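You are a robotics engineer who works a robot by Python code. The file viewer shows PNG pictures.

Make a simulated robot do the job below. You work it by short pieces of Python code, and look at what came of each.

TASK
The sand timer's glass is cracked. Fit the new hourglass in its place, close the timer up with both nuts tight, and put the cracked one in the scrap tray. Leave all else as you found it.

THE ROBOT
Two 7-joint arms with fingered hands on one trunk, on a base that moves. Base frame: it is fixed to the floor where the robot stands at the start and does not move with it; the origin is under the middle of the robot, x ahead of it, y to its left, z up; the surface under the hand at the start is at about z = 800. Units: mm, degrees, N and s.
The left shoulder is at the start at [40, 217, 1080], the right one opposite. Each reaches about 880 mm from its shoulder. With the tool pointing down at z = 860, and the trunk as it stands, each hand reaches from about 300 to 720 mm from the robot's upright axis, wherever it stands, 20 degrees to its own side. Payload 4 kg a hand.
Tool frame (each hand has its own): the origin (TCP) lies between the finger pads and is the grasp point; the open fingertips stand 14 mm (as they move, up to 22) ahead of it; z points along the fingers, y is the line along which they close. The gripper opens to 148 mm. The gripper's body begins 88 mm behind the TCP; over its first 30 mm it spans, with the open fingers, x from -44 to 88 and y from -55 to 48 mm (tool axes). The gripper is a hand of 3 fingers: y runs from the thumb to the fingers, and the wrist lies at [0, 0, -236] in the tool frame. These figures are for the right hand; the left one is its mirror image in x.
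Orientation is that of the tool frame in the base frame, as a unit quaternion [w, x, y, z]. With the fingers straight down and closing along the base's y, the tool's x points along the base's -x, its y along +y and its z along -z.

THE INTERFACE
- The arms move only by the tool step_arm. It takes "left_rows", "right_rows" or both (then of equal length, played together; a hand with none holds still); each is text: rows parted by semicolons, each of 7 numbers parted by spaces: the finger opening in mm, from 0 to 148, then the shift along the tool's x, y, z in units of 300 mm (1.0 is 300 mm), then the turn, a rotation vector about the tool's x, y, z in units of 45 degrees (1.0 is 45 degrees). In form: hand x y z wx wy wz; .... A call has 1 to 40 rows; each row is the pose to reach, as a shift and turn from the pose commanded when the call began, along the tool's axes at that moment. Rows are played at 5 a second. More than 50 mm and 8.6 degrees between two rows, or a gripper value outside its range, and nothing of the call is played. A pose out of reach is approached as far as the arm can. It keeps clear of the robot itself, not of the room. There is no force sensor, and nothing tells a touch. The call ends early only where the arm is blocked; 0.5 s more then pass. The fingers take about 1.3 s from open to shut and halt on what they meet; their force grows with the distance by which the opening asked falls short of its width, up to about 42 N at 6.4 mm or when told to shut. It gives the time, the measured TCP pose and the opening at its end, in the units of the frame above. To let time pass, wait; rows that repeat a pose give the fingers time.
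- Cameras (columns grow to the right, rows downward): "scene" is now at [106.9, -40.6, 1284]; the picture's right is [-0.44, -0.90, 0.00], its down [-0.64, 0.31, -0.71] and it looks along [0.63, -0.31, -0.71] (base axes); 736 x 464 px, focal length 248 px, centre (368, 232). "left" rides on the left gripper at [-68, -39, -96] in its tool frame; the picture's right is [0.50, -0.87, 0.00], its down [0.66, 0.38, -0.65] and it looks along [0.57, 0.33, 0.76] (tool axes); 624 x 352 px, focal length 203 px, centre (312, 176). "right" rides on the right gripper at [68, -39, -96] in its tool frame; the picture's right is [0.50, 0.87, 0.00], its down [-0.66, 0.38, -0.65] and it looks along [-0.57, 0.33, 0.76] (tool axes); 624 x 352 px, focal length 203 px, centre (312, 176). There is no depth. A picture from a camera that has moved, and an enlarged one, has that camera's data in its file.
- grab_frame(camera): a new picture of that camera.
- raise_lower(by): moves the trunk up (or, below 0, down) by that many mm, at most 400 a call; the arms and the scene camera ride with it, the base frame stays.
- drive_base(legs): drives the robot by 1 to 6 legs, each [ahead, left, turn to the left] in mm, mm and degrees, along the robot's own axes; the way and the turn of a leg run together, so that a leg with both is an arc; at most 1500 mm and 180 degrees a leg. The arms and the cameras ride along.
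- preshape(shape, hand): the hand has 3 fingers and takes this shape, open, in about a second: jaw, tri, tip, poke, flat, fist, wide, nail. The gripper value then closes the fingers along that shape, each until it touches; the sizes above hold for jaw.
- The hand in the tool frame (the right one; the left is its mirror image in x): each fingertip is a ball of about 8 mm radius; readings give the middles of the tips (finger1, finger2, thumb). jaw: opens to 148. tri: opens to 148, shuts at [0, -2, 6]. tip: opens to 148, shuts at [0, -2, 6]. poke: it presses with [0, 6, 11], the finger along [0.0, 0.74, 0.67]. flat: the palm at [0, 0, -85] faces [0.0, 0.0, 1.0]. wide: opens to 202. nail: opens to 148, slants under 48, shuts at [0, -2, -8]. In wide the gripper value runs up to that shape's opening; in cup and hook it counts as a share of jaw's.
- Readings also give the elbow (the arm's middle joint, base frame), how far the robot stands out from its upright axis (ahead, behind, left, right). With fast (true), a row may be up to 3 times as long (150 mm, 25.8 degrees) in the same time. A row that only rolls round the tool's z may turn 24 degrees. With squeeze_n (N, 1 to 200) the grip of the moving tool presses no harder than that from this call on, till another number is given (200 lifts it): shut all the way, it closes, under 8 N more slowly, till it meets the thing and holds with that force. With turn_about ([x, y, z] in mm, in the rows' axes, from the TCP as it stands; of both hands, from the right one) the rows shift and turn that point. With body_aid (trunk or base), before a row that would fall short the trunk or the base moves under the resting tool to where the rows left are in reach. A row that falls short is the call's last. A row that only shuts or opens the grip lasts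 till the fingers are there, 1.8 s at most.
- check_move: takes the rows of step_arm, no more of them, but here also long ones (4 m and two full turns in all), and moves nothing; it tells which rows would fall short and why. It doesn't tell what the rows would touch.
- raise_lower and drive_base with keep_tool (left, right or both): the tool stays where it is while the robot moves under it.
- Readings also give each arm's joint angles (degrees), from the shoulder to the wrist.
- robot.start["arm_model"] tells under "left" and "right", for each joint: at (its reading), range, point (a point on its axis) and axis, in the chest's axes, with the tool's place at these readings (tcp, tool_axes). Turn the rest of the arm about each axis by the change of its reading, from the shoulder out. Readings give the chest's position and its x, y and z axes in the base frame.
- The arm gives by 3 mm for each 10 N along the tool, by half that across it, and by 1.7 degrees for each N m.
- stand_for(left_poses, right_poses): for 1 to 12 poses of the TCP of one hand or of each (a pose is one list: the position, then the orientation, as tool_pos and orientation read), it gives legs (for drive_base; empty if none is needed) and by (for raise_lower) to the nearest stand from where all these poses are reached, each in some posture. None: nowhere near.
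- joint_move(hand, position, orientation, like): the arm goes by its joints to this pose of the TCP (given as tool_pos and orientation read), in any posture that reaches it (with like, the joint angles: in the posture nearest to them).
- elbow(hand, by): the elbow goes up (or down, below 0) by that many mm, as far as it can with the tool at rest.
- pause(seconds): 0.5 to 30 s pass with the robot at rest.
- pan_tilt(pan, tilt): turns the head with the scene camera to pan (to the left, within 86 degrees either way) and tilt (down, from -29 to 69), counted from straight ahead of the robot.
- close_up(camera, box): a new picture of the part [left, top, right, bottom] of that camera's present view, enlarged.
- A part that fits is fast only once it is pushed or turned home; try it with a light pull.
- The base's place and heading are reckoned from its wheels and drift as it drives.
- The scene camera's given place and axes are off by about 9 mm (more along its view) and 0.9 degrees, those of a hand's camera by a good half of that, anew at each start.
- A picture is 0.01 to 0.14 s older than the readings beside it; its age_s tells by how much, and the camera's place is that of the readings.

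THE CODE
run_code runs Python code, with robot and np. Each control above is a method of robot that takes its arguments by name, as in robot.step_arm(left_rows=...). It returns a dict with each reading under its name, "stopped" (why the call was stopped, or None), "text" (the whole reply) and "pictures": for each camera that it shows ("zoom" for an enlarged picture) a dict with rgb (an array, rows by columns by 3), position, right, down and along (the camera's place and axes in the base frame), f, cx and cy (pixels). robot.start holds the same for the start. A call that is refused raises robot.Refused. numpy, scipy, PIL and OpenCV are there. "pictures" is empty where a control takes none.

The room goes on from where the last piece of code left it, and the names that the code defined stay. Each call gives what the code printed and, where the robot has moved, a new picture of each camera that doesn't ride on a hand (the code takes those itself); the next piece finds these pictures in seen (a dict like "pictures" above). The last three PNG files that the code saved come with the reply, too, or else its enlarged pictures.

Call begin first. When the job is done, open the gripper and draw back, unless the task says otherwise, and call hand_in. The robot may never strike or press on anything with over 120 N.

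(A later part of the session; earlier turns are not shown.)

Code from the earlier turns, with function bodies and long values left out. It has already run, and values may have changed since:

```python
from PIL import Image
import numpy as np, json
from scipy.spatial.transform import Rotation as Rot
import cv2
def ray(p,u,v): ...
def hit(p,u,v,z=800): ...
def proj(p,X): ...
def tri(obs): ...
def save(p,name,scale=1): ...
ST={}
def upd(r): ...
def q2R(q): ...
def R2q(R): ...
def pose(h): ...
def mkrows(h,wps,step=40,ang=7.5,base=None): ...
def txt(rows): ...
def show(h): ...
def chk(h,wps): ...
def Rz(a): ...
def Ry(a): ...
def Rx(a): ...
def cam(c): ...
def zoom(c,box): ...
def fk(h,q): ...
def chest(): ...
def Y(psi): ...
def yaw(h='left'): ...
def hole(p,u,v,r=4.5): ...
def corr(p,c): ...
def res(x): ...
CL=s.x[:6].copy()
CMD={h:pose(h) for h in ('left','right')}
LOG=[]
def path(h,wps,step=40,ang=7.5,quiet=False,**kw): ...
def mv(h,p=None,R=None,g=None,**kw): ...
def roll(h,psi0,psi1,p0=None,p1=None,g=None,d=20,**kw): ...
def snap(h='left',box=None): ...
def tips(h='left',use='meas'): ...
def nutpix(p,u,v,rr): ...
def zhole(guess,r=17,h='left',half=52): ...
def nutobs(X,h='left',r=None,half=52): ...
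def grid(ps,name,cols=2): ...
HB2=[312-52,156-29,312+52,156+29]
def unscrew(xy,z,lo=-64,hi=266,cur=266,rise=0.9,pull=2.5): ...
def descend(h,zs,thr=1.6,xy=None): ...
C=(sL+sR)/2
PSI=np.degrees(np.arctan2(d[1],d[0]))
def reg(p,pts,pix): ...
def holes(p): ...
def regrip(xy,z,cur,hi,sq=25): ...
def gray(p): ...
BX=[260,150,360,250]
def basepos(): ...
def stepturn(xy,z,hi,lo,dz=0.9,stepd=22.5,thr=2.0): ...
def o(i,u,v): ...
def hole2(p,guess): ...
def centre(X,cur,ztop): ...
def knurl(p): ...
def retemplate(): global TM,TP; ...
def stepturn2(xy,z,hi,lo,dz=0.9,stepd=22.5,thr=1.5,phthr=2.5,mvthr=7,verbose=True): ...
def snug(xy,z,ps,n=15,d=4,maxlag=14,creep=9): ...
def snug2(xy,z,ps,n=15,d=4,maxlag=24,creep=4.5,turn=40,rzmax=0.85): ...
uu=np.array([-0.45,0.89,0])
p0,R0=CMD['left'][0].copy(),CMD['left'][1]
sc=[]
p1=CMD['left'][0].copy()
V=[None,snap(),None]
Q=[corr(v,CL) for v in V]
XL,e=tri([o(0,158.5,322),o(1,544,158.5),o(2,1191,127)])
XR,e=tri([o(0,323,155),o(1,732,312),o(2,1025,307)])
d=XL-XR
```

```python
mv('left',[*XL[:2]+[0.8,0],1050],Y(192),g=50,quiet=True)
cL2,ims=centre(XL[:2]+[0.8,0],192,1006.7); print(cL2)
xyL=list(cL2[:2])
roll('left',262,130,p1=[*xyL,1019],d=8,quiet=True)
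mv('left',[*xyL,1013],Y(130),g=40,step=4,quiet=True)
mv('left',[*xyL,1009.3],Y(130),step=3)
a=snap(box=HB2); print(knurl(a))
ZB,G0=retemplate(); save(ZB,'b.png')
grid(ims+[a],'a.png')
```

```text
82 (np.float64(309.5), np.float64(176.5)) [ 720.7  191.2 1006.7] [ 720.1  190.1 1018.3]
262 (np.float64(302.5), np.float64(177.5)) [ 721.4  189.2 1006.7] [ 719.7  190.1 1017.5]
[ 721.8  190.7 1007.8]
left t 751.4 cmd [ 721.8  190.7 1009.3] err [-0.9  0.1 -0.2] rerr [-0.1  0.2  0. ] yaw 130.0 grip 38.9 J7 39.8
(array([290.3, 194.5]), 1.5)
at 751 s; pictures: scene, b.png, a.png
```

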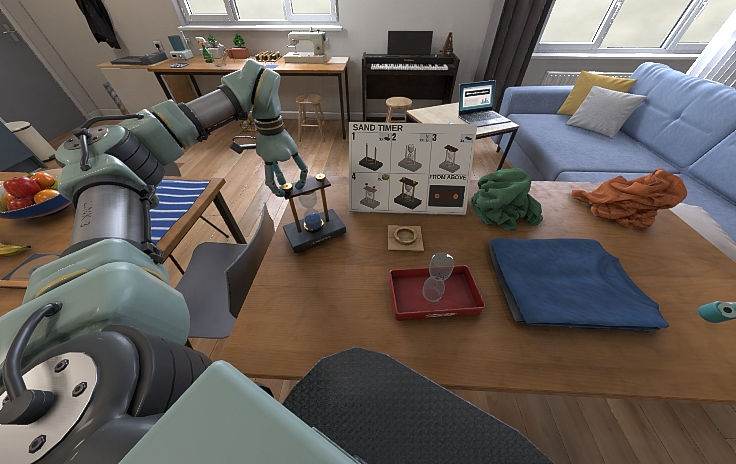

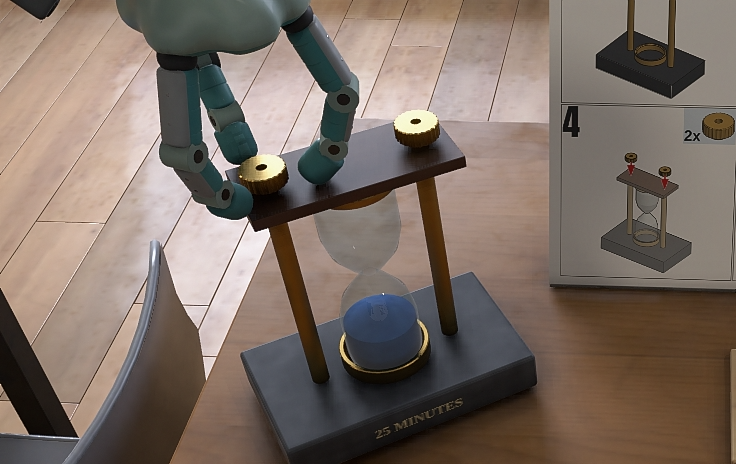

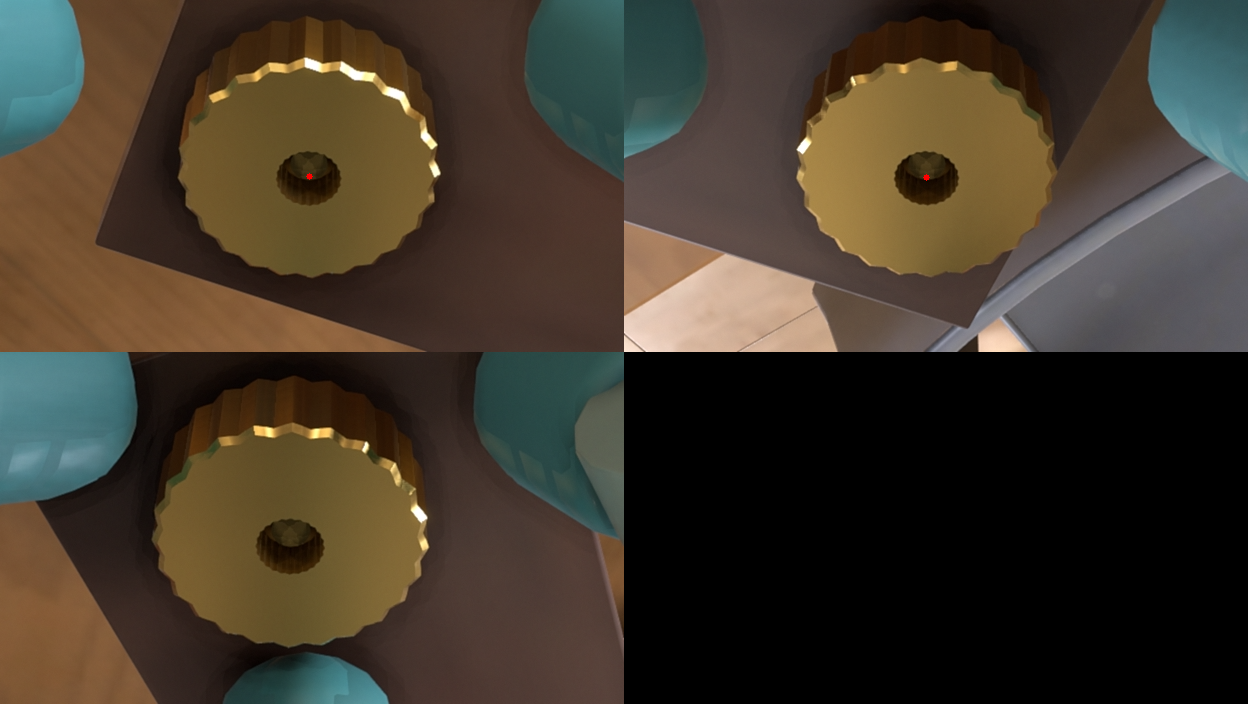

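```python
TP=[(243,357),(534,362),(557,282)]
TM=[G0[v-22:v+22,u-22:u+22] for u,v in TP]
xyL=[720.8,190.5]
mv('left',[*xyL,1009.0],Y(130))
a=snap(box=HB2); print(knurl(a))
mv('left',g=0,squeeze_n=33); upd(robot.pause(seconds=0.6)); print(ST['left_fingertips'],ST['left_grip_width'])
b=snap(box=HB2); print(knurl(b))
mv('left',[*xyL,1007.2],Y(130)); print(ST['left_fingertips'])
c=snap(box=HB2); print(knurl(c),basepos()[0])
grid([a,b,c],'a.png'); save(zoom('scene',[268,168,320,200]),'b.png',1.2)
```

```text
left t 751.8 cmd [ 720.8  190.5 1009. ] err [-0.4  0.2 -0.4] rerr [-0.1  0.2  0. ] yaw 130.0 grip 38.9 J7 40.0
(array([296.4, 198.9]), 1.5)
left t 753.2 cmd [ 720.8  190.5 1009. ] err [-2.2 -1.2 -3.5] rerr [0.  0.4 0. ] yaw 130.0 grip 27.0 J7 40.1
[[-15.2, 7.8, 5.5], [15.6, 8.3, 5.0], [0.0, -19.1, 3.6]] 26.9
(array([312.1, 208.4]), 1.0)
left t 754.3 cmd [ 720.8  190.5 1007.2] err [-2.2 -1.2 -1.8] rerr [-0.1  0.4  0. ] yaw 130.0 grip 27.0 J7 40.1
[[-15.2, 7.8, 5.5], [15.6, 8.3, 5.0], [0.0, -19.1, 3.6]]
(array([311.6, 208.7]), 1.5) [ 0.2 -0.1  0.1 -0.2]
at 754 s; pictures: scene, a.png, b.png
```

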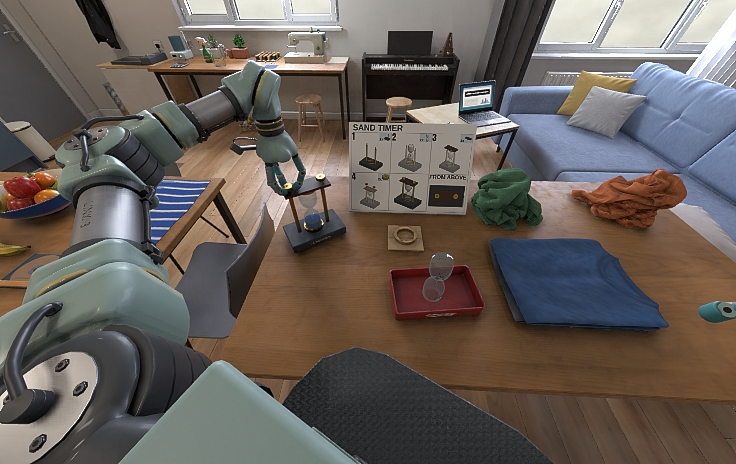

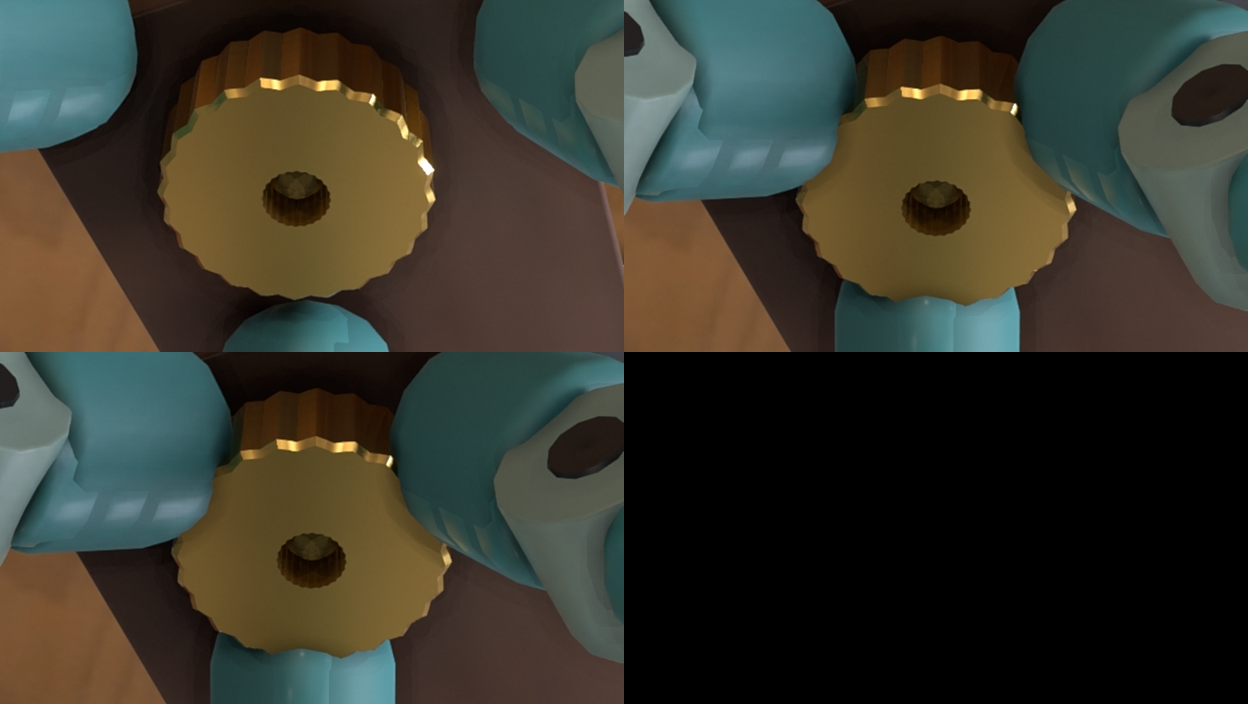

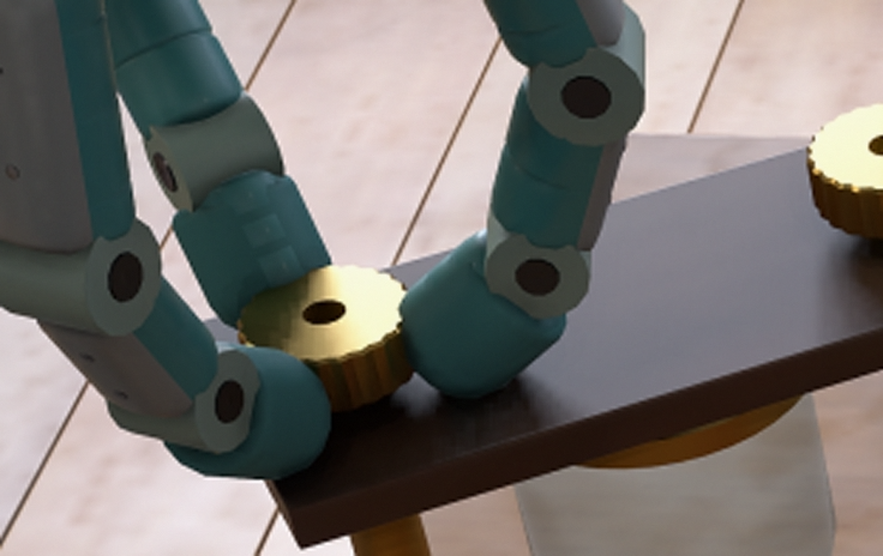

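```python
def snug3(xy,z,ps,n=16,d=4,maxlag=24,creep=3.5,turn=34,rzmax=0.85):
    b0,_=basepos(); p=snap(box=HB2); h0,ph0=knurl(p); ims=[p]; php=ph0; lag=0; ps0=ps; vmax=h0[1]
    print('start',h0,ph0)
    for i in range(n):
        mv('left',[*xy,z],Y(ps-d),quiet=True); ps-=d
        p=snap(box=HB2); h,ph=knurl(p); b,_=basepos(); ims.append(p); vmax=max(vmax,h[1])
        dph=(ph-php+9.5)%15-9.5; php=ph; lag-=dph
        print(ps,'lag %.1f'%lag,'nut turned %.1f'%(ps0-ps-lag),'hole',h-h0,'base',b-b0,'e',LOG[-1][2],'rz %.1f'%LOG[-1][3][2],ST['left_grip_width'])
        if vmax-h[1]>creep or abs(h[0]-h0[0])>10 or np.abs(b-b0).max()>1.5 or lag>maxlag or ps0-ps-lag>turn or LOG[-1][3][2]>rzmax: print('stop'); break
    mv('left',[*xy,z],Y(ps+8),quiet=True); ps+=8
    upd(robot.pause(seconds=0.6)); print(ST['left_fingertips'],ST['left_grip_width'])
    ims.append(snap(box=HB2)); print(knurl(ims[-1]))
    return ps,ims
xyL=[720.2,190.0]
mv('left',[*xyL,1005.2],Y(130))
ps,ims=snug3(xyL,1005.2,130)
grid([ims[0],ims[len(ims)//2],ims[-2],ims[-1]],'a.png'); save(zoom('scene',BX),'b.png',1.5)
```

```text
left t 754.7 cmd [ 720.2  190.  1005.2] err [-1.8 -0.8  0. ] rerr [-0.   0.3  0. ] yaw 130.0 grip 27.1 J7 40.3
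start [313.4 209.3] 1.5
126 lag 4.0 nut turned 0.0 hole [-0.3  0.8] base [-0.1 -0.  -0.   0. ] e [-1.7 -0.7  0. ] rz -0.1 27.1
122 lag 8.0 nut turned 0.0 hole [-0.3  1.6] base [-0.3  0.2 -0.1  0.2] e [-1.7 -0.6 -0.1] rz -0.1 27.2
118 lag 11.0 nut turned 1.0 hole [-0.8  1.6] base [0.4 0.2 0.2 0.2] e [-1.6 -0.6 -0.2] rz 0.4 27.3
114 lag 14.5 nut turned 1.5 hole [-2.   0.6] base [0.3 0.2 0.  0.3] e [-1.5 -0.7 -0.2] rz 0.7 27.5
110 lag 16.5 nut turned 3.5 hole [-3.3 -0.6] base [-0.1  0.1 -0.5  0.2] e [-1.4 -0.8 -0.2] rz 0.6 27.1
106 lag 15.0 nut turned 9.0 hole [-3.9 -3.6] base [ 0.2  0.2 -0.1  0.2] e [-1.5 -1.1 -0.2] rz 1.0 27.2
stop
[[-11.7, -8.9, 3.5], [-10.7, 2.8, -4.2], [0.1, -12.6, 5.6]] 3.9
(array([346.4, 166.3]), 13.5)
at 762 s; pictures: scene, a.png, b.png
```

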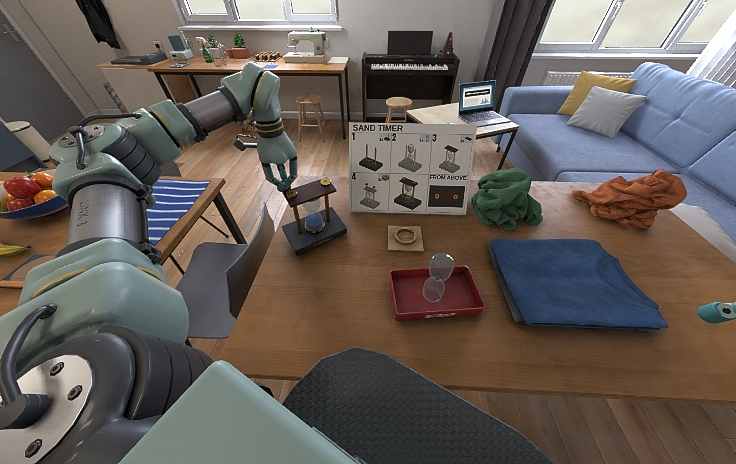

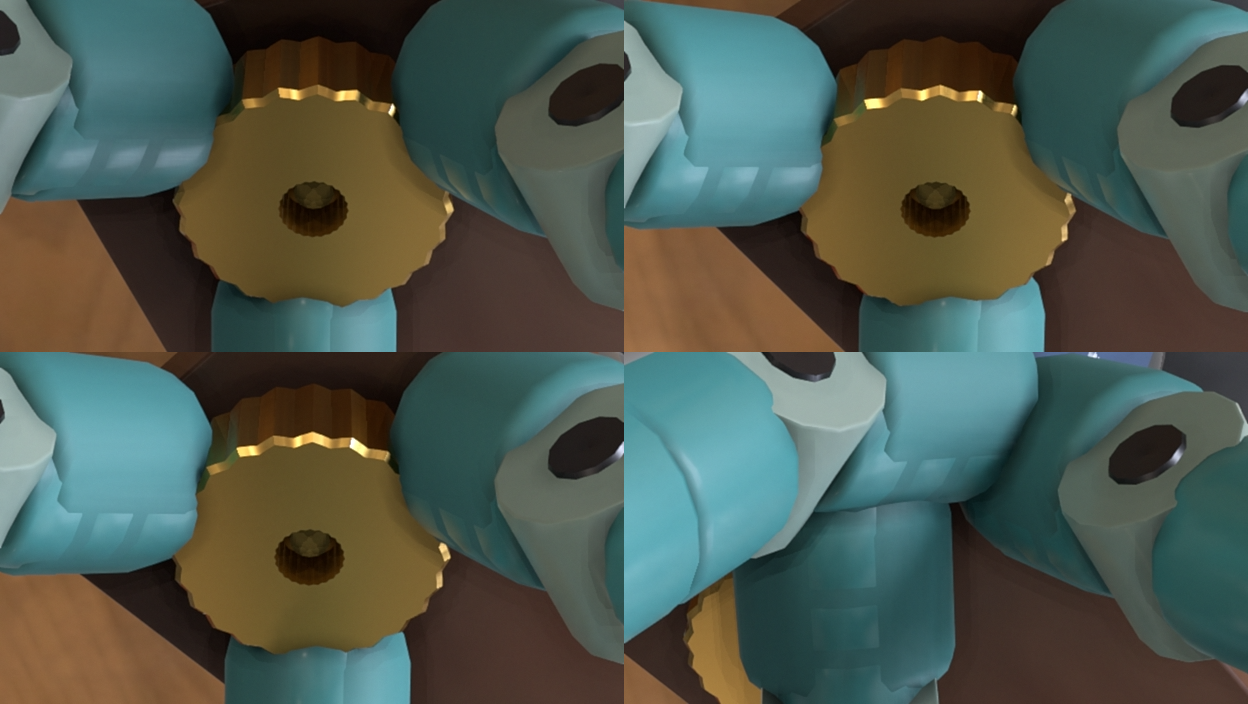

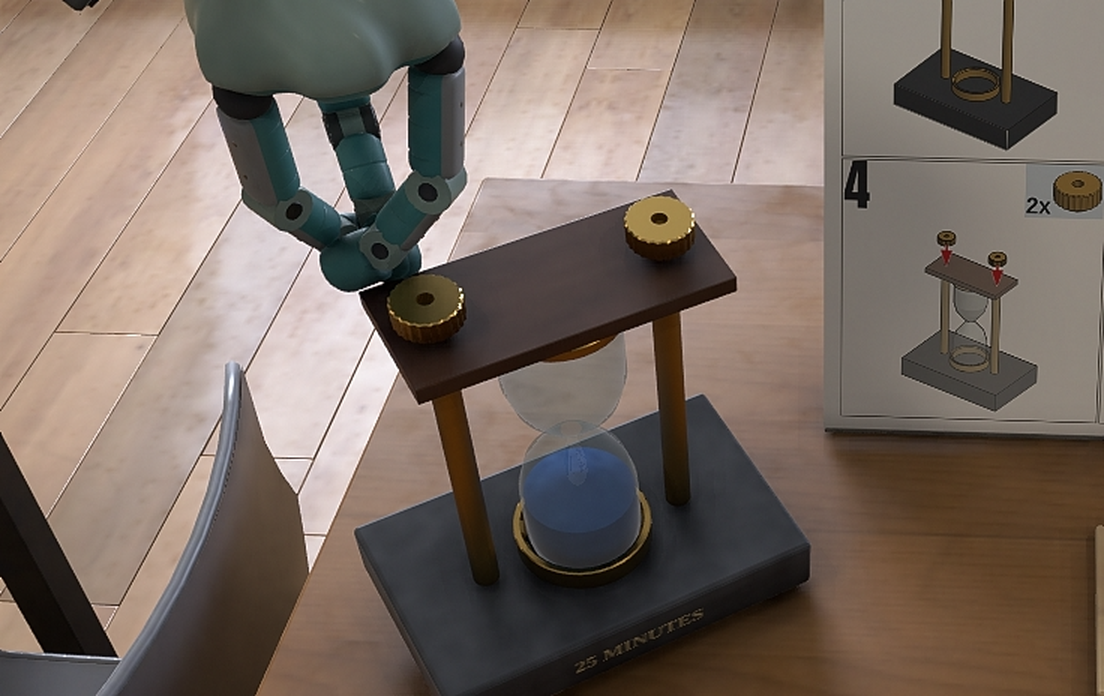

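```python
r=upd(robot.pause(seconds=0.5))
print(CMD['left'][0],pose('left')[0]-CMD['left'][0],np.degrees((pose('left')[1]*CMD['left'][1].inv()).as_rotvec()),ST['left_fingertips'],ST['left_grip_width'],ST['t'])
print(tips())
W1=snap(); WS1=zoom('scene',[265,165,365,263])
save(W1,'a.png',1.7); save(WS1,'b.png',1.6); save(zoom('scene',[266,170,318,205]),'c.png',1.3)
```

```text
[ 720.2  190.  1005.2] [0.5 2.3 2.7] [-0.2 -0.3 -0.2] [[-8.8, -15.0, 1.4], [-13.8, 3.8, -4.9], [0.1, 0.1, 0.1]] 0.0 763.7
[[ 730.9  206.4 1006.5]
 [ 711.6  203.4 1012.7]
 [ 720.6  192.2 1007.8]]
at 764 s; pictures: scene, a.png, b.png, c.png
```

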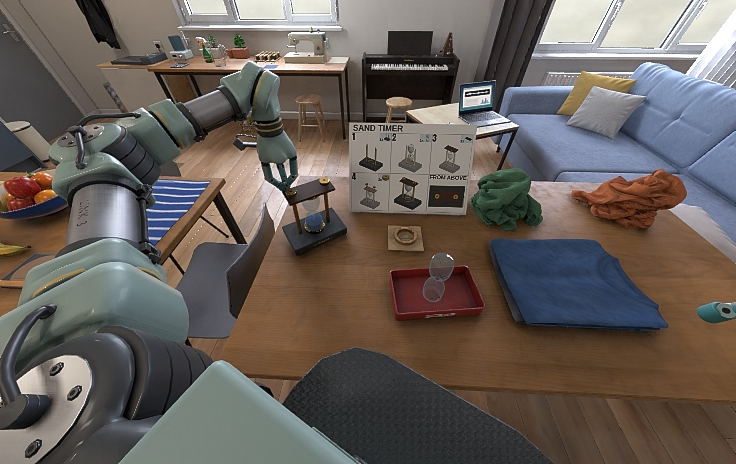

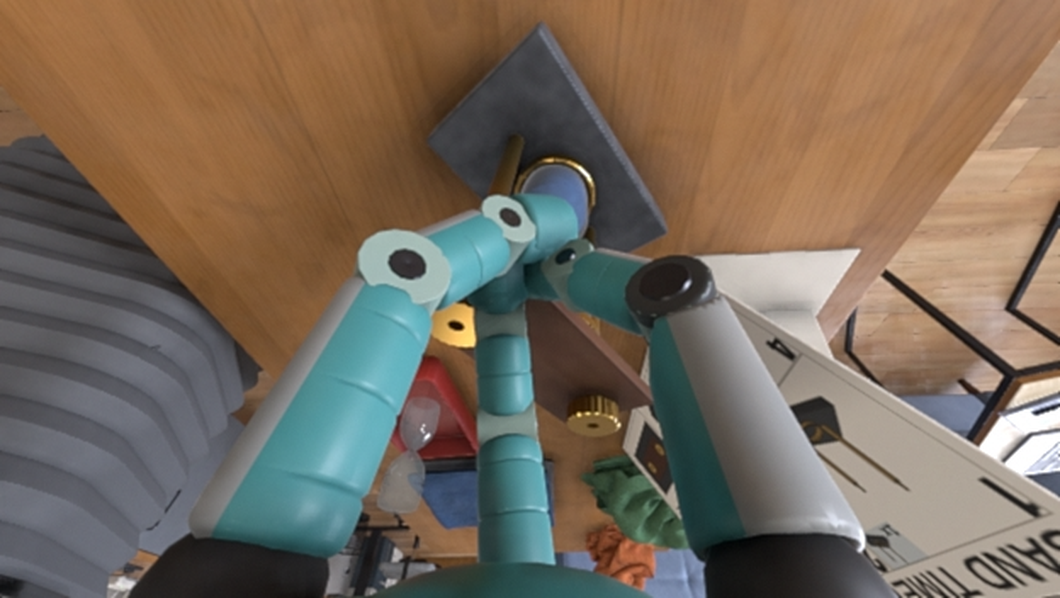

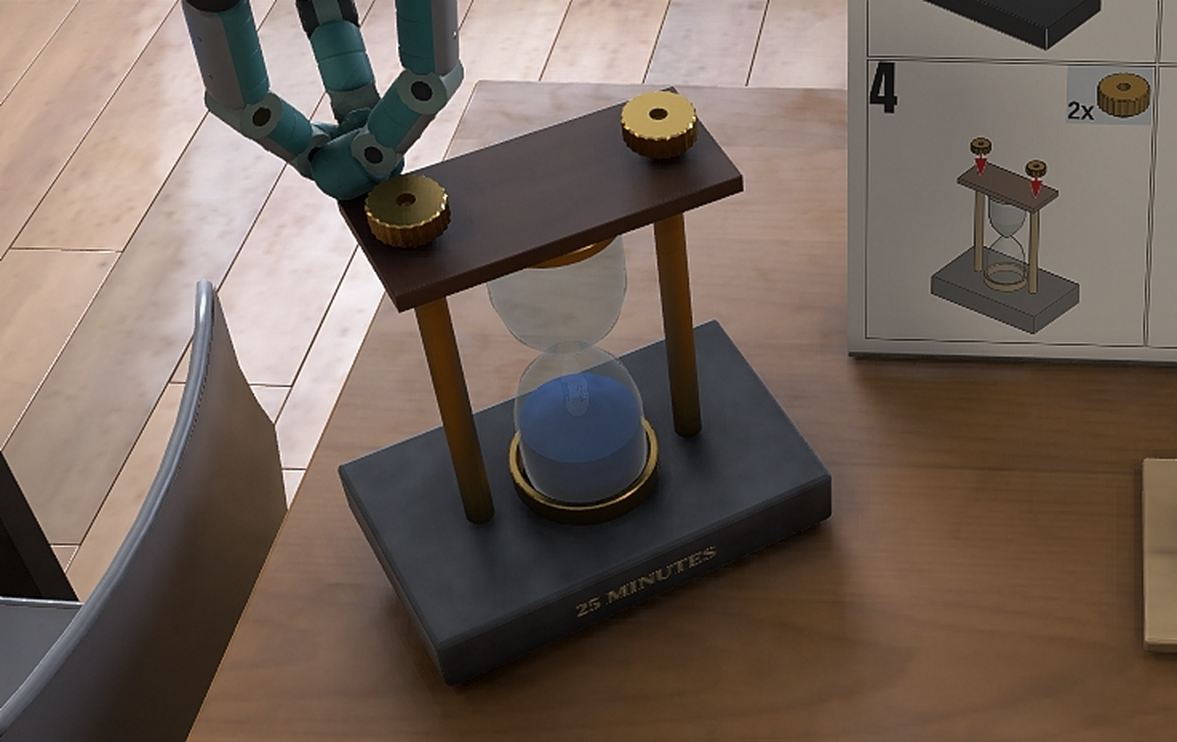

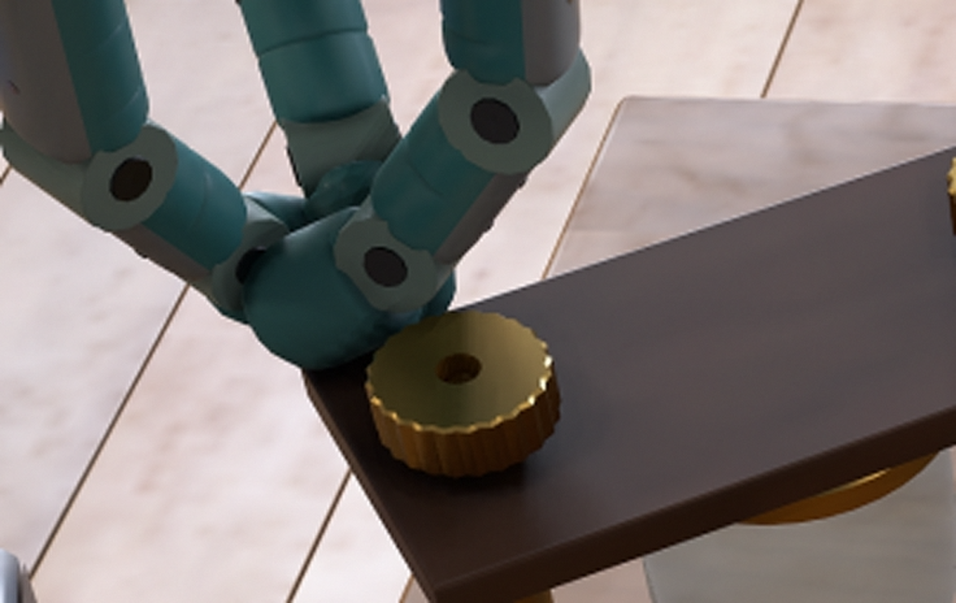

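```python
q=corr(W1,CL); sq=corr(WS1,np.r_[0,0,0,0.71,0.08,0])
print('nutL',tri([(q,457/1.7,326/1.7),(sq,406/1.6,200/1.6)]),'nutR',tri([(q,592/1.7,425/1.7),(sq,658/1.6,114/1.6)]))
print('BL',tri([(q,542/1.7,23/1.7),(sq,339/1.6,468/1.6)])[0],'BR',tri([(q,666/1.7,231/1.7),(sq,716/1.6,321/1.6)])[0],'FL',tri([(q,429/1.7,141/1.7),(sq,443/1.6,657/1.6)])[0])
nn=np.array([0.85,0.53,0]); p0,R0=CMD['left'][0].copy(),CMD['left'][1]
z=p0[2]; sc=[]
for i in range(1,11):
    z-=0.55
    mv('left',np.r_[(p0+nn*2.0*i)[:2],z],R0,quiet=True); e=LOG[-1][2]
    z+=0.3*np.clip(e[2]-2.0,-1,2)
    print(i,'e.n %.1f'%(e@nn),'err',e,'z %.1f'%z,ST['left_fingertips'])
    sc.append(zoom('scene',[265,165,365,263])['rgb'][:,130:580])
grid([sc[0],sc[len(sc)//2],sc[-1]],'a.png',cols=3); save(zoom('scene',[262,168,318,205]),'c.png',1.3)
```

```text
nutL (array([ 691. ,  173.5, 1009.7]), [np.float64(1.4), np.float64(1.4)]) nutR (array([ 743.5,   95.1, 1011. ]), [np.float64(1.4), np.float64(1.4)])
BL [734.7 250.1 840.8] BR [828.5 101.7 845. ] FL [643.4 188.7 826.5]
1 e.n 0.7 err [-0.8  2.5  2. ] z 1004.7 [[-8.8, -15.0, 1.4], [-13.8, 3.8, -4.9], [0.7, 0.0, 0.6]]
2 e.n 0.9 err [0.1 1.5 1.8] z 1004.1 [[-8.8, -15.0, 1.4], [-13.8, 3.8, -4.9], [0.7, 0.0, 0.6]]
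3 e.n 1.3 err [0.6 1.4 2.4] z 1003.6 [[-8.7, -14.4, 3.7], [-14.1, 4.4, -3.1], [-0.4, -0.5, 1.9]]
4 e.n 2.8 err [1.1 3.6 4.8] z 1003.7 [[-10.9, -11.0, 5.3], [-10.9, 5.4, -1.7], [-0.2, -0.6, 3.6]]
5 e.n 1.9 err [0.8 2.3 4.1] z 1003.7 [[-6.5, -13.1, 4.3], [-15.9, 5.4, -1.1], [-0.3, 2.0, 2.5]]
6 e.n 2.3 err [1.5 1.9 3.8] z 1003.7 [[-9.0, -12.9, 4.6], [-14.9, 4.4, -0.9], [-0.3, 2.0, 2.5]]
7 e.n 2.6 err [1.3 2.8 2.1] z 1003.2 [[-9.0, -12.9, 4.6], [-15.1, 4.9, -0.6], [0.1, 2.6, 2.3]]
8 e.n 1.7 err [0.6 2.2 2.9] z 1002.9 [[-6.9, -12.4, 5.4], [-15.1, 4.9, -0.6], [0.1, 2.6, 2.3]]
9 e.n 0.3 err [0.2 0.3 1.6] z 1002.3 [[-6.9, -12.4, 5.4], [-16.2, 4.5, -1.7], [0.1, 2.6, 2.3]]
10 e.n 2.6 err [1.5 2.5 2.2] z 1001.8 [[-7.9, -12.0, 3.5], [-16.2, 4.5, -1.7], [0.1, 2.6, 2.3]]
at 773 s; pictures: scene, a.png, c.png
```

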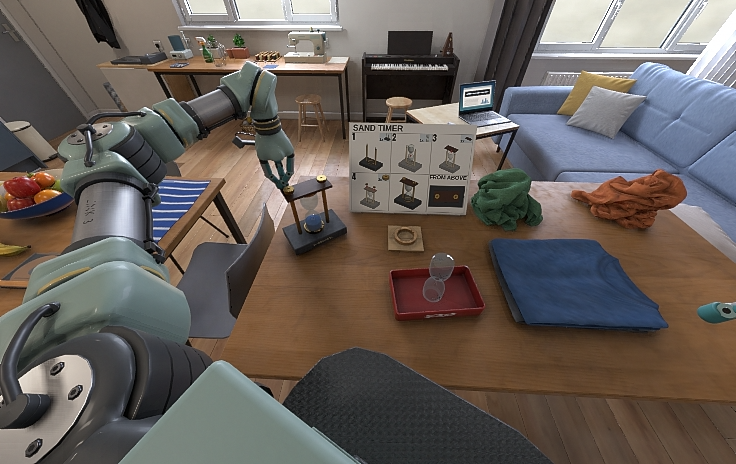

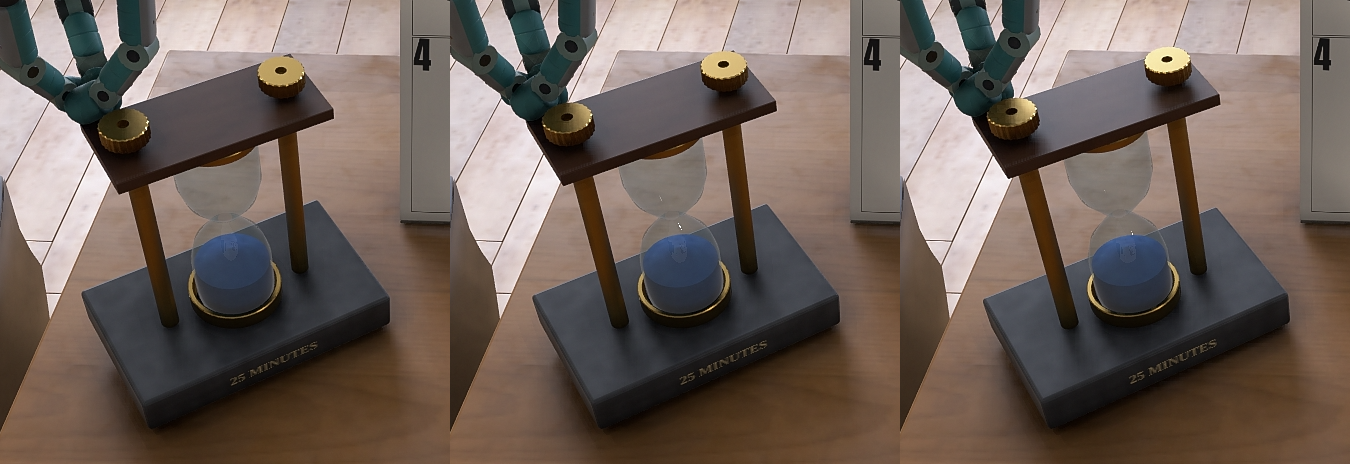

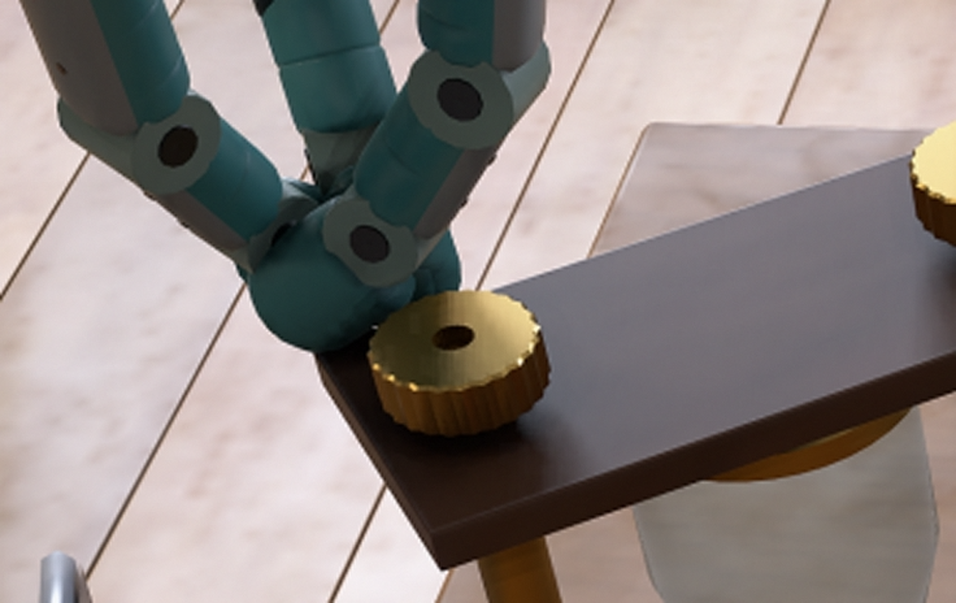

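```python
BX2=[265,165,365,263]
Gt=gray(zoom('scene',BX2))
pts=[(446,210),(394,65),(532,218)]  # base BR corner, right nut, card corner
tm=[Gt[v-18:v+18,u-18:u+18] for u,v in pts]
def trk():
    p=zoom('scene',BX2); g=gray(p); out=[]
    for (u,v),t in zip(pts,tm):
        y0=max(v-50,0);x0=u-50; r=cv2.matchTemplate(g[y0:v+50,x0:u+50],t,cv2.TM_CCOEFF_NORMED); _,m,_,(x,y)=cv2.minMaxLoc(r)
        dx=0.5*(r[y,x-1]-r[y,x+1])/(r[y,x-1]-2*r[y,x]+r[y,x+1]) if 0<x<r.shape[1]-1 else 0
        dy=0.5*(r[y-1,x]-r[y+1,x])/(r[y-1,x]-2*r[y,x]+r[y+1,x]) if 0<y<r.shape[0]-1 else 0
        out.append((x0+x+dx+18-u,y0+y+dy+18-v))
    out=np.array(out); return (out[:2]-out[2]).ravel(),p
sc=[];prev=np.zeros(4);still=0
for i in range(11,22):
    z-=0.65
    mv('left',np.r_[(p0+nn*2.0*i)[:2],z],R0,quiet=True); e=LOG[-1][2]
    z+=0.3*np.clip(e[2]-2.0,-1,2)
    t,p=trk(); sc.append(p['rgb'][:,130:580])
    print(i,'e.n %.1f'%(e@nn),'err',e,'z %.1f'%z,t)
    mvd=np.linalg.norm((t-prev)[2:]); prev=t
    if (mvd<0.7 and i>14) or e@nn<-1.5: break
grid([sc[0],sc[len(sc)//2],sc[-1]],'a.png',cols=3); save(zoom('scene',[258,168,318,205]),'c.png',1.3)
```

```text
11 e.n 0.9 err [ 0.8  0.3 -0.4] z 1000.8 [ 0.1 -0.2  0.5  0.5]
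12 e.n 0.9 err [ 0.5  1.  -0.3] z 999.9 [-0.3  0.5 -1.  -0.7]
13 e.n 1.9 err [1.4 1.4 1.1] z 998.9 [-0.7  1.2 -2.8 -2.1]
14 e.n 3.7 err [3.1 2.  0.9] z 998.0 [-0.7  1.8 -4.  -3.2]
15 e.n 3.1 err [2.  2.6 1.2] z 997.1 [-1.1  2.5 -5.3 -4.1]
16 e.n 1.4 err [0.9 1.2 0.7] z 996.1 [-1.2  3.8 -7.4 -5.7]
17 e.n 1.3 err [0.4 1.8 0.8] z 995.2 [-1.3  4.  -7.8 -6.4]
18 e.n 0.3 err [-0.1  0.7  0.8] z 994.2 [-1.6  4.4 -9.1 -7.1]
19 e.n -0.1 err [-0.4  0.5 -0.8] z 993.3 [-1.6  4.3 -9.1 -7.2]
at 785 s; pictures: scene, a.png, c.png
```

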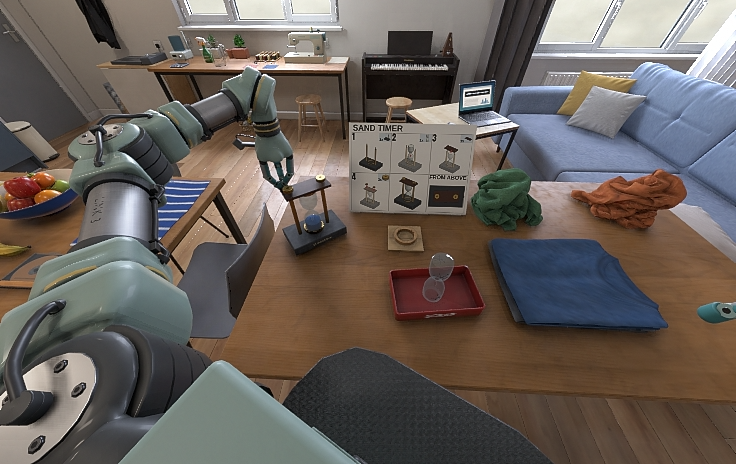

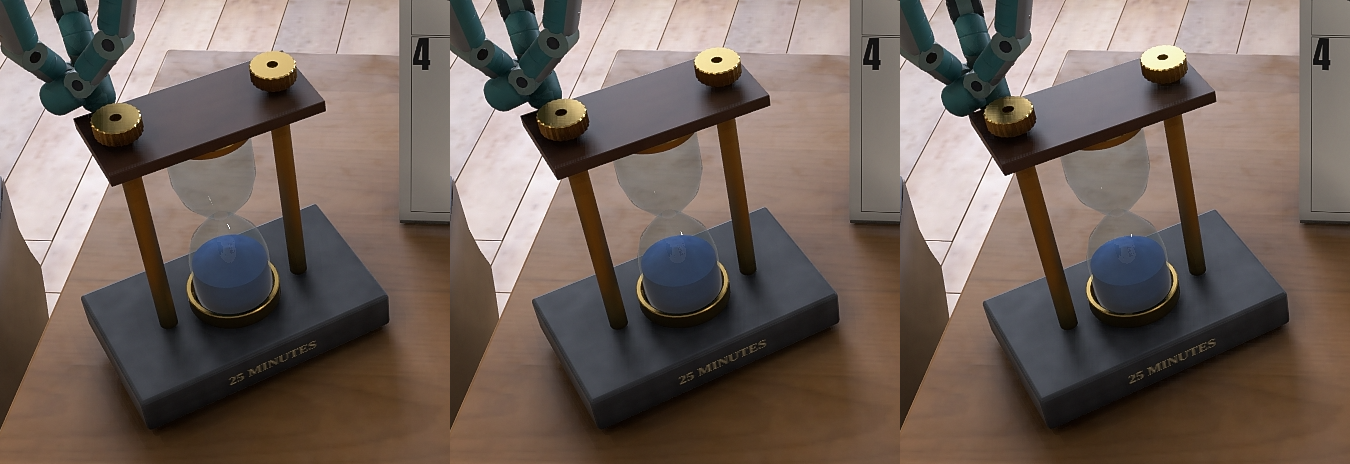

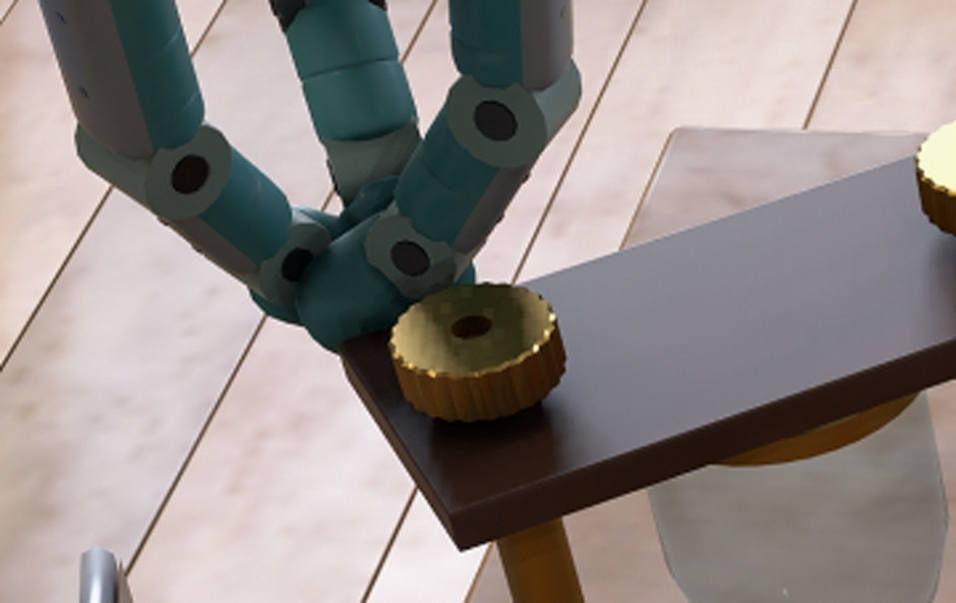

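```python
p1=CMD['left'][0].copy()
for k in (3,6,10,16):
    mv('left',p1+nn*k,R0,step=2,quiet=True); print(k,LOG[-1][2],trk()[0])
mv('left',p1+nn*18+[0,0,60],R0,step=8)
mv('left',g=90,quiet=True)
mv('left',[750,150,1062],Y(102),g=90)
V=[None,snap(),None]
roll('left',102,12,d=15); V[0]=snap()
roll('left',12,192,d=15); V[2]=snap()
grid([np.array(Image.fromarray(v['rgb'][0:220,200:420]).resize((440,440),Image.LANCZOS)) for v in V],'a.png',cols=3)
save(zoom('scene',[265,162,365,260]),'b.png',1.6)
```

```text
3 [0.1 0.2 0. ] [-1.3  4.7 -9.1 -7. ]
6 [ 0.1  0.3 -0.3] [-1.3  4.7 -9.1 -6.9]
10 [0.  0.2 0.6] [-1.6  4.3 -9.1 -7. ]
16 [-2.6 -1.9 -1.9] [-1.2  4.7 -9.2 -7. ]
left t 793.1 cmd [ 767.8  219.7 1053.6] err [-0.8  0.9 -0.3] rerr [-0.2 -0.  -0.2] yaw 113.8 grip 0.0 J7 8.0
left t 795.3 cmd [ 750.  150. 1062.] err [-0.3  0.9  0.4] rerr [-0.  -0.  -0.4] yaw 101.6 grip 89.4 J7 7.1
left t 797.0 cmd [ 750.  150. 1062.] err [-1.2  0.7 -1.3] rerr [-0.1 -0.1 -0.4] yaw 11.6 grip 89.4 J7 -79.0
left t 799.8 cmd [ 750.  150. 1062.] err [0.2 1.4 0.4] rerr [-0.1 -0.  -0.3] yaw -168.3 grip 89.4 J7 92.5
at 800 s; pictures: scene, a.png, b.png
```

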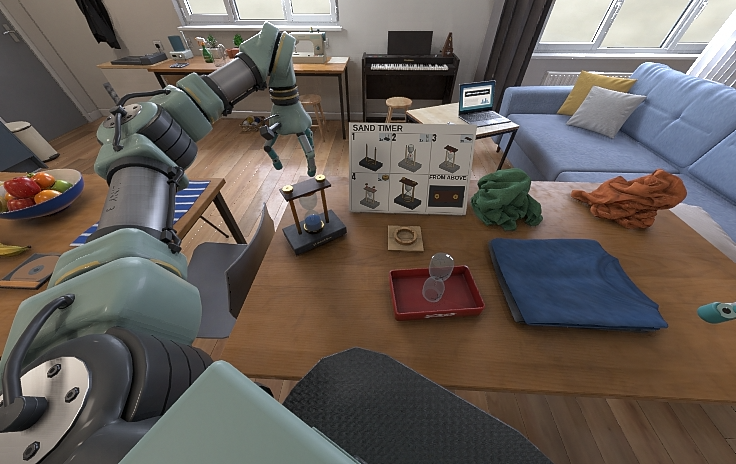

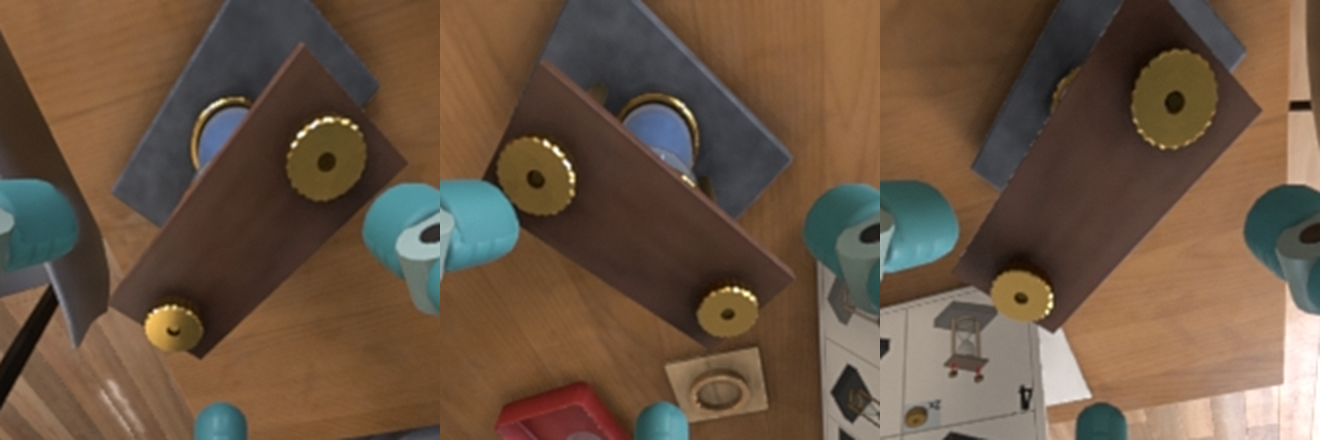

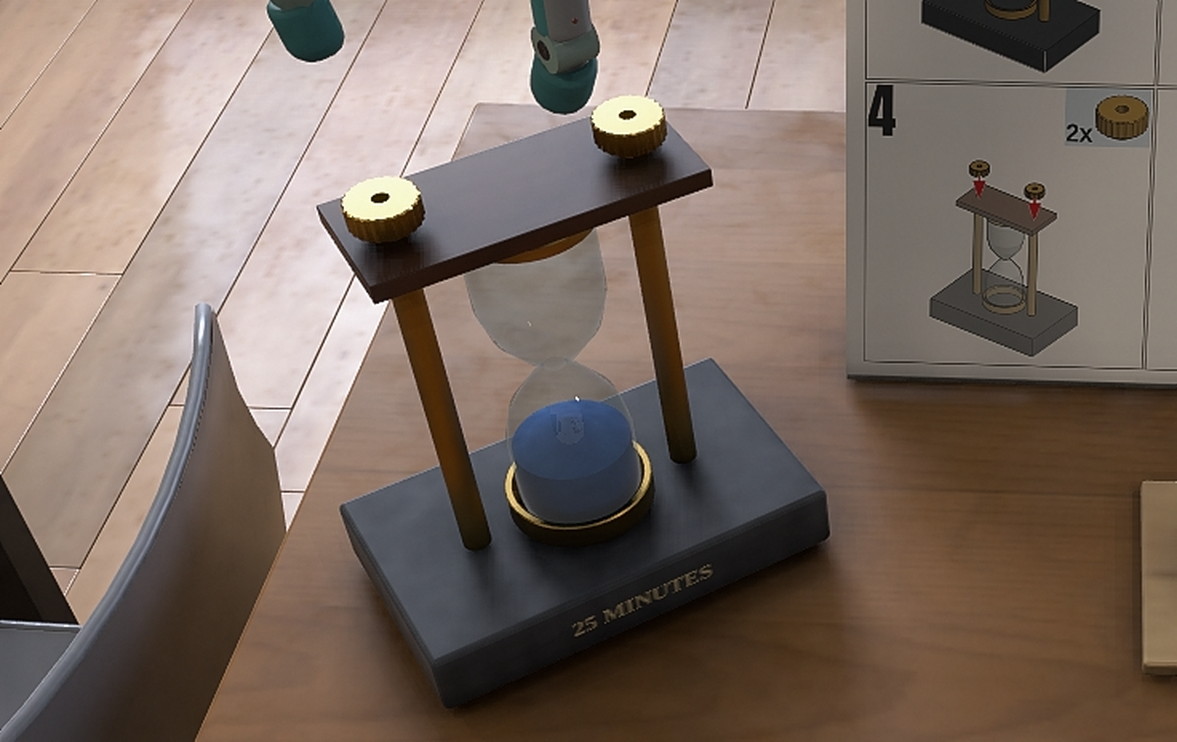

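```python
lastL=ims[-2]
Q=[corr(v,CL) for v in V]
XL,e=tri([o(0,174,329),o(1,536,178.5),o(2,1175,102)]); print(XL,e)
XR,e=tri([o(0,326.5,161.5),o(1,727.5,314),o(2,1021,298)]); print(XR,e)
d=XL-XR; dyaw=np.degrees(np.arctan2(d[1],d[0]))-PSI; print(dyaw,np.linalg.norm(d),(XL+XR)[:2]/2-C)
print('BL',hit(Q[0],*o(0,112,191)[1:],833),hit(Q[2],*o(2,1246,50)[1:],833),'BR',hit(Q[1],*o(1,792,158)[1:],833),'FR',hit(Q[0],*o(0,379,85)[1:],833),hit(Q[2],*o(2,972,167)[1:],833))
yl=106+dyaw-17.66
mv('left',[*XL[:2]+[0.8,0],1050],Y(130),g=60,quiet=True)
mv('left',[*XL[:2]+[0.8,0],1018],Y(yl),step=8)
nowL=snap(box=HB2); print('left then',knurl(lastL),'now',knurl(nowL))
mv('left',[*XL[:2]+[0.8,0],1045],Y(yl),step=10,quiet=True)
yr=30+dyaw-6.3
mv('left',[*XR[:2]+[0.8,0],1045],Y(yr),quiet=True)
mv('left',[*XR[:2]+[0.8,0],1018],Y(yr),step=8)
nowR=snap(box=HB2); print('right then 9.0, now',knurl(nowR))
mv('left',[*XR[:2]+[0.8,0],1060],Y(yr),step=10,quiet=True)
grid([lastL,nowL,nowR],'a.png')
```

```text
[ 712.2  187.7 1005.1] [np.float64(0.7), np.float64(0.2), np.float64(0.5)]
[ 766.1  106.6 1005.6] [np.float64(0.7), np.float64(0.2), np.float64(0.6)]
20.835704865499835 97.35924810106378 [-14.5  -0.4]
BL [735.9 249.5 833. ] [734.2 250.9 833. ] BR [833.3 103.4 833. ] FR [743.9  43.2 833. ] [743.7  45.8 833. ]
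left t 803.4 cmd [ 713.   187.7 1018. ] err [-1.6  1.6  0.2] rerr [ 0.1  0.1 -0.1] yaw 109.1 grip 59.7 J7 21.5
left then (array([309.5, 205.7]), 1.5) now (array([306.7, 159.2]), 2.5)
left t 808.0 cmd [ 766.9  106.6 1018. ] err [-0.6 -0.3 -0.1] rerr [-0.3  0.2 -0.1] yaw 44.4 grip 59.7 J7 -42.5
right then 9.0, now (array([301.9, 150.6]), 9.5)
at 809 s; pictures: scene, a.png
```

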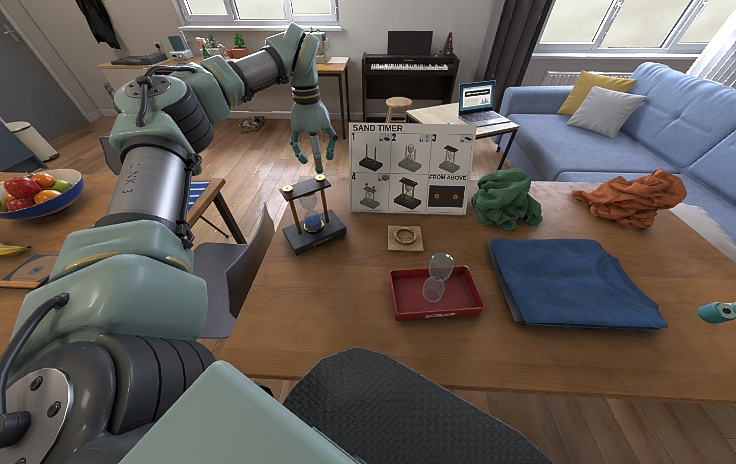

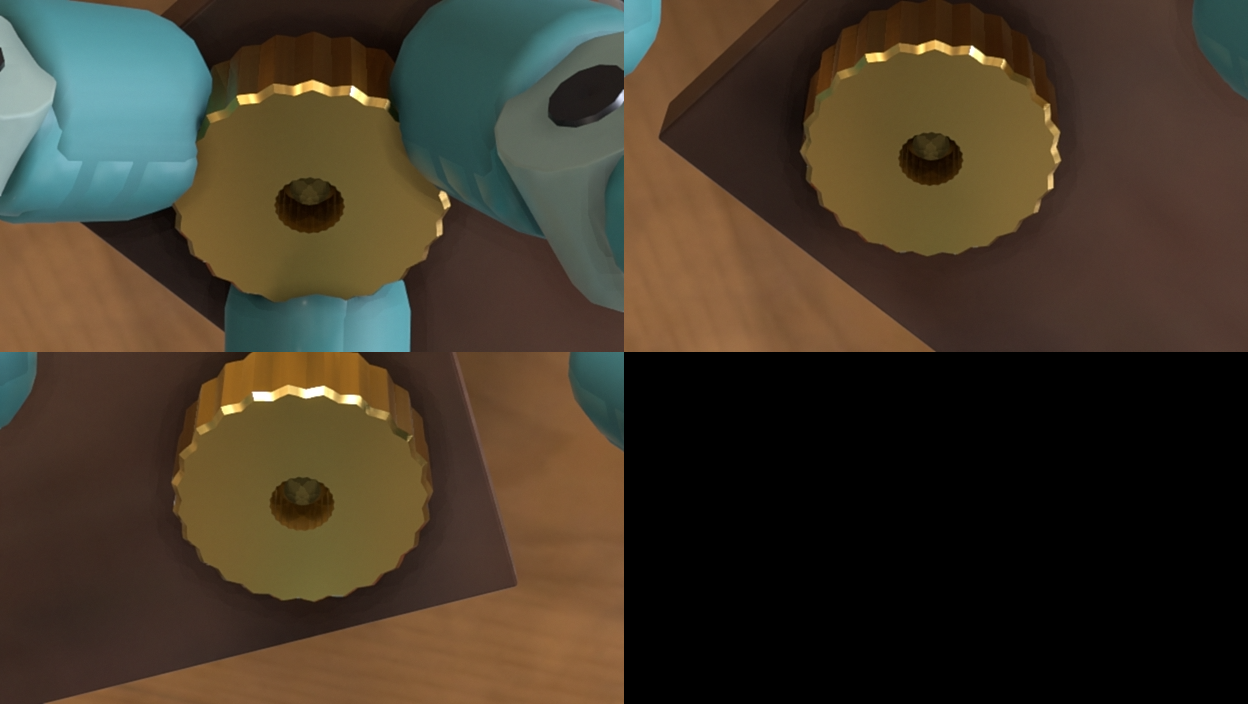

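```python
n0=np.array([np.cos(np.radians(30)),np.sin(np.radians(30)),0])
RT=Rot.from_rotvec(np.radians(35)*np.array([n0[1],-n0[0],0]))*Y(120)
print(RT.apply([0,0,1]))
mv('left',[600,140,1060],Y(120),g=6,quiet=True)
chk('left',[([600,140,960],RT,6),([612,148,824],RT,6),([675,200,824],RT,6)])
mv('left',[590,135,960],RT,g=6,step=25,ang=5)
mv('left',[600,140,860],RT,step=20)
mv('left',[612,146,825],RT,step=8)
print(ST['left_fingertips'],tips())
save(snap(),'a.png',1.5); save(zoom('scene',[250,170,370,290]),'b.png',1.5)
```

```text
[ 0.5  0.3 -0.8]
every row is in reach
left fingertips at the last pose, as now bent (base frame): [[672.0, 206.0, 817.0], [680.0, 190.0, 816.0], [688.0, 205.0, 826.0]]
left t 814.0 cmd [590. 135. 960.] err [ 0.9 -0.1 -0.5] rerr [-0.  -0.3 -0.3] yaw 119.7 grip 6.0 J7 88.6
left t 815.7 cmd [600. 140. 860.] err [-1.9  1.8  0. ] rerr [ 0.1 -0.1 -0.2] yaw 119.8 grip 6.0 J7 116.2
left t 817.2 cmd [612. 146. 825.] err [-0.1 -0.5 -1.6] rerr [0.1 0.6 0.2] yaw 120.2 grip 6.0 J7 120.8
[[-9.1, 5.0, 6.0], [8.6, 5.6, 6.8], [-0.4, -10.4, 6.5]] [[606.7 153.1 815.7]
 [615.5 137.7 814.6]
 [622.3 152.  823.9]]
at 817 s; pictures: scene, a.png, b.png
```

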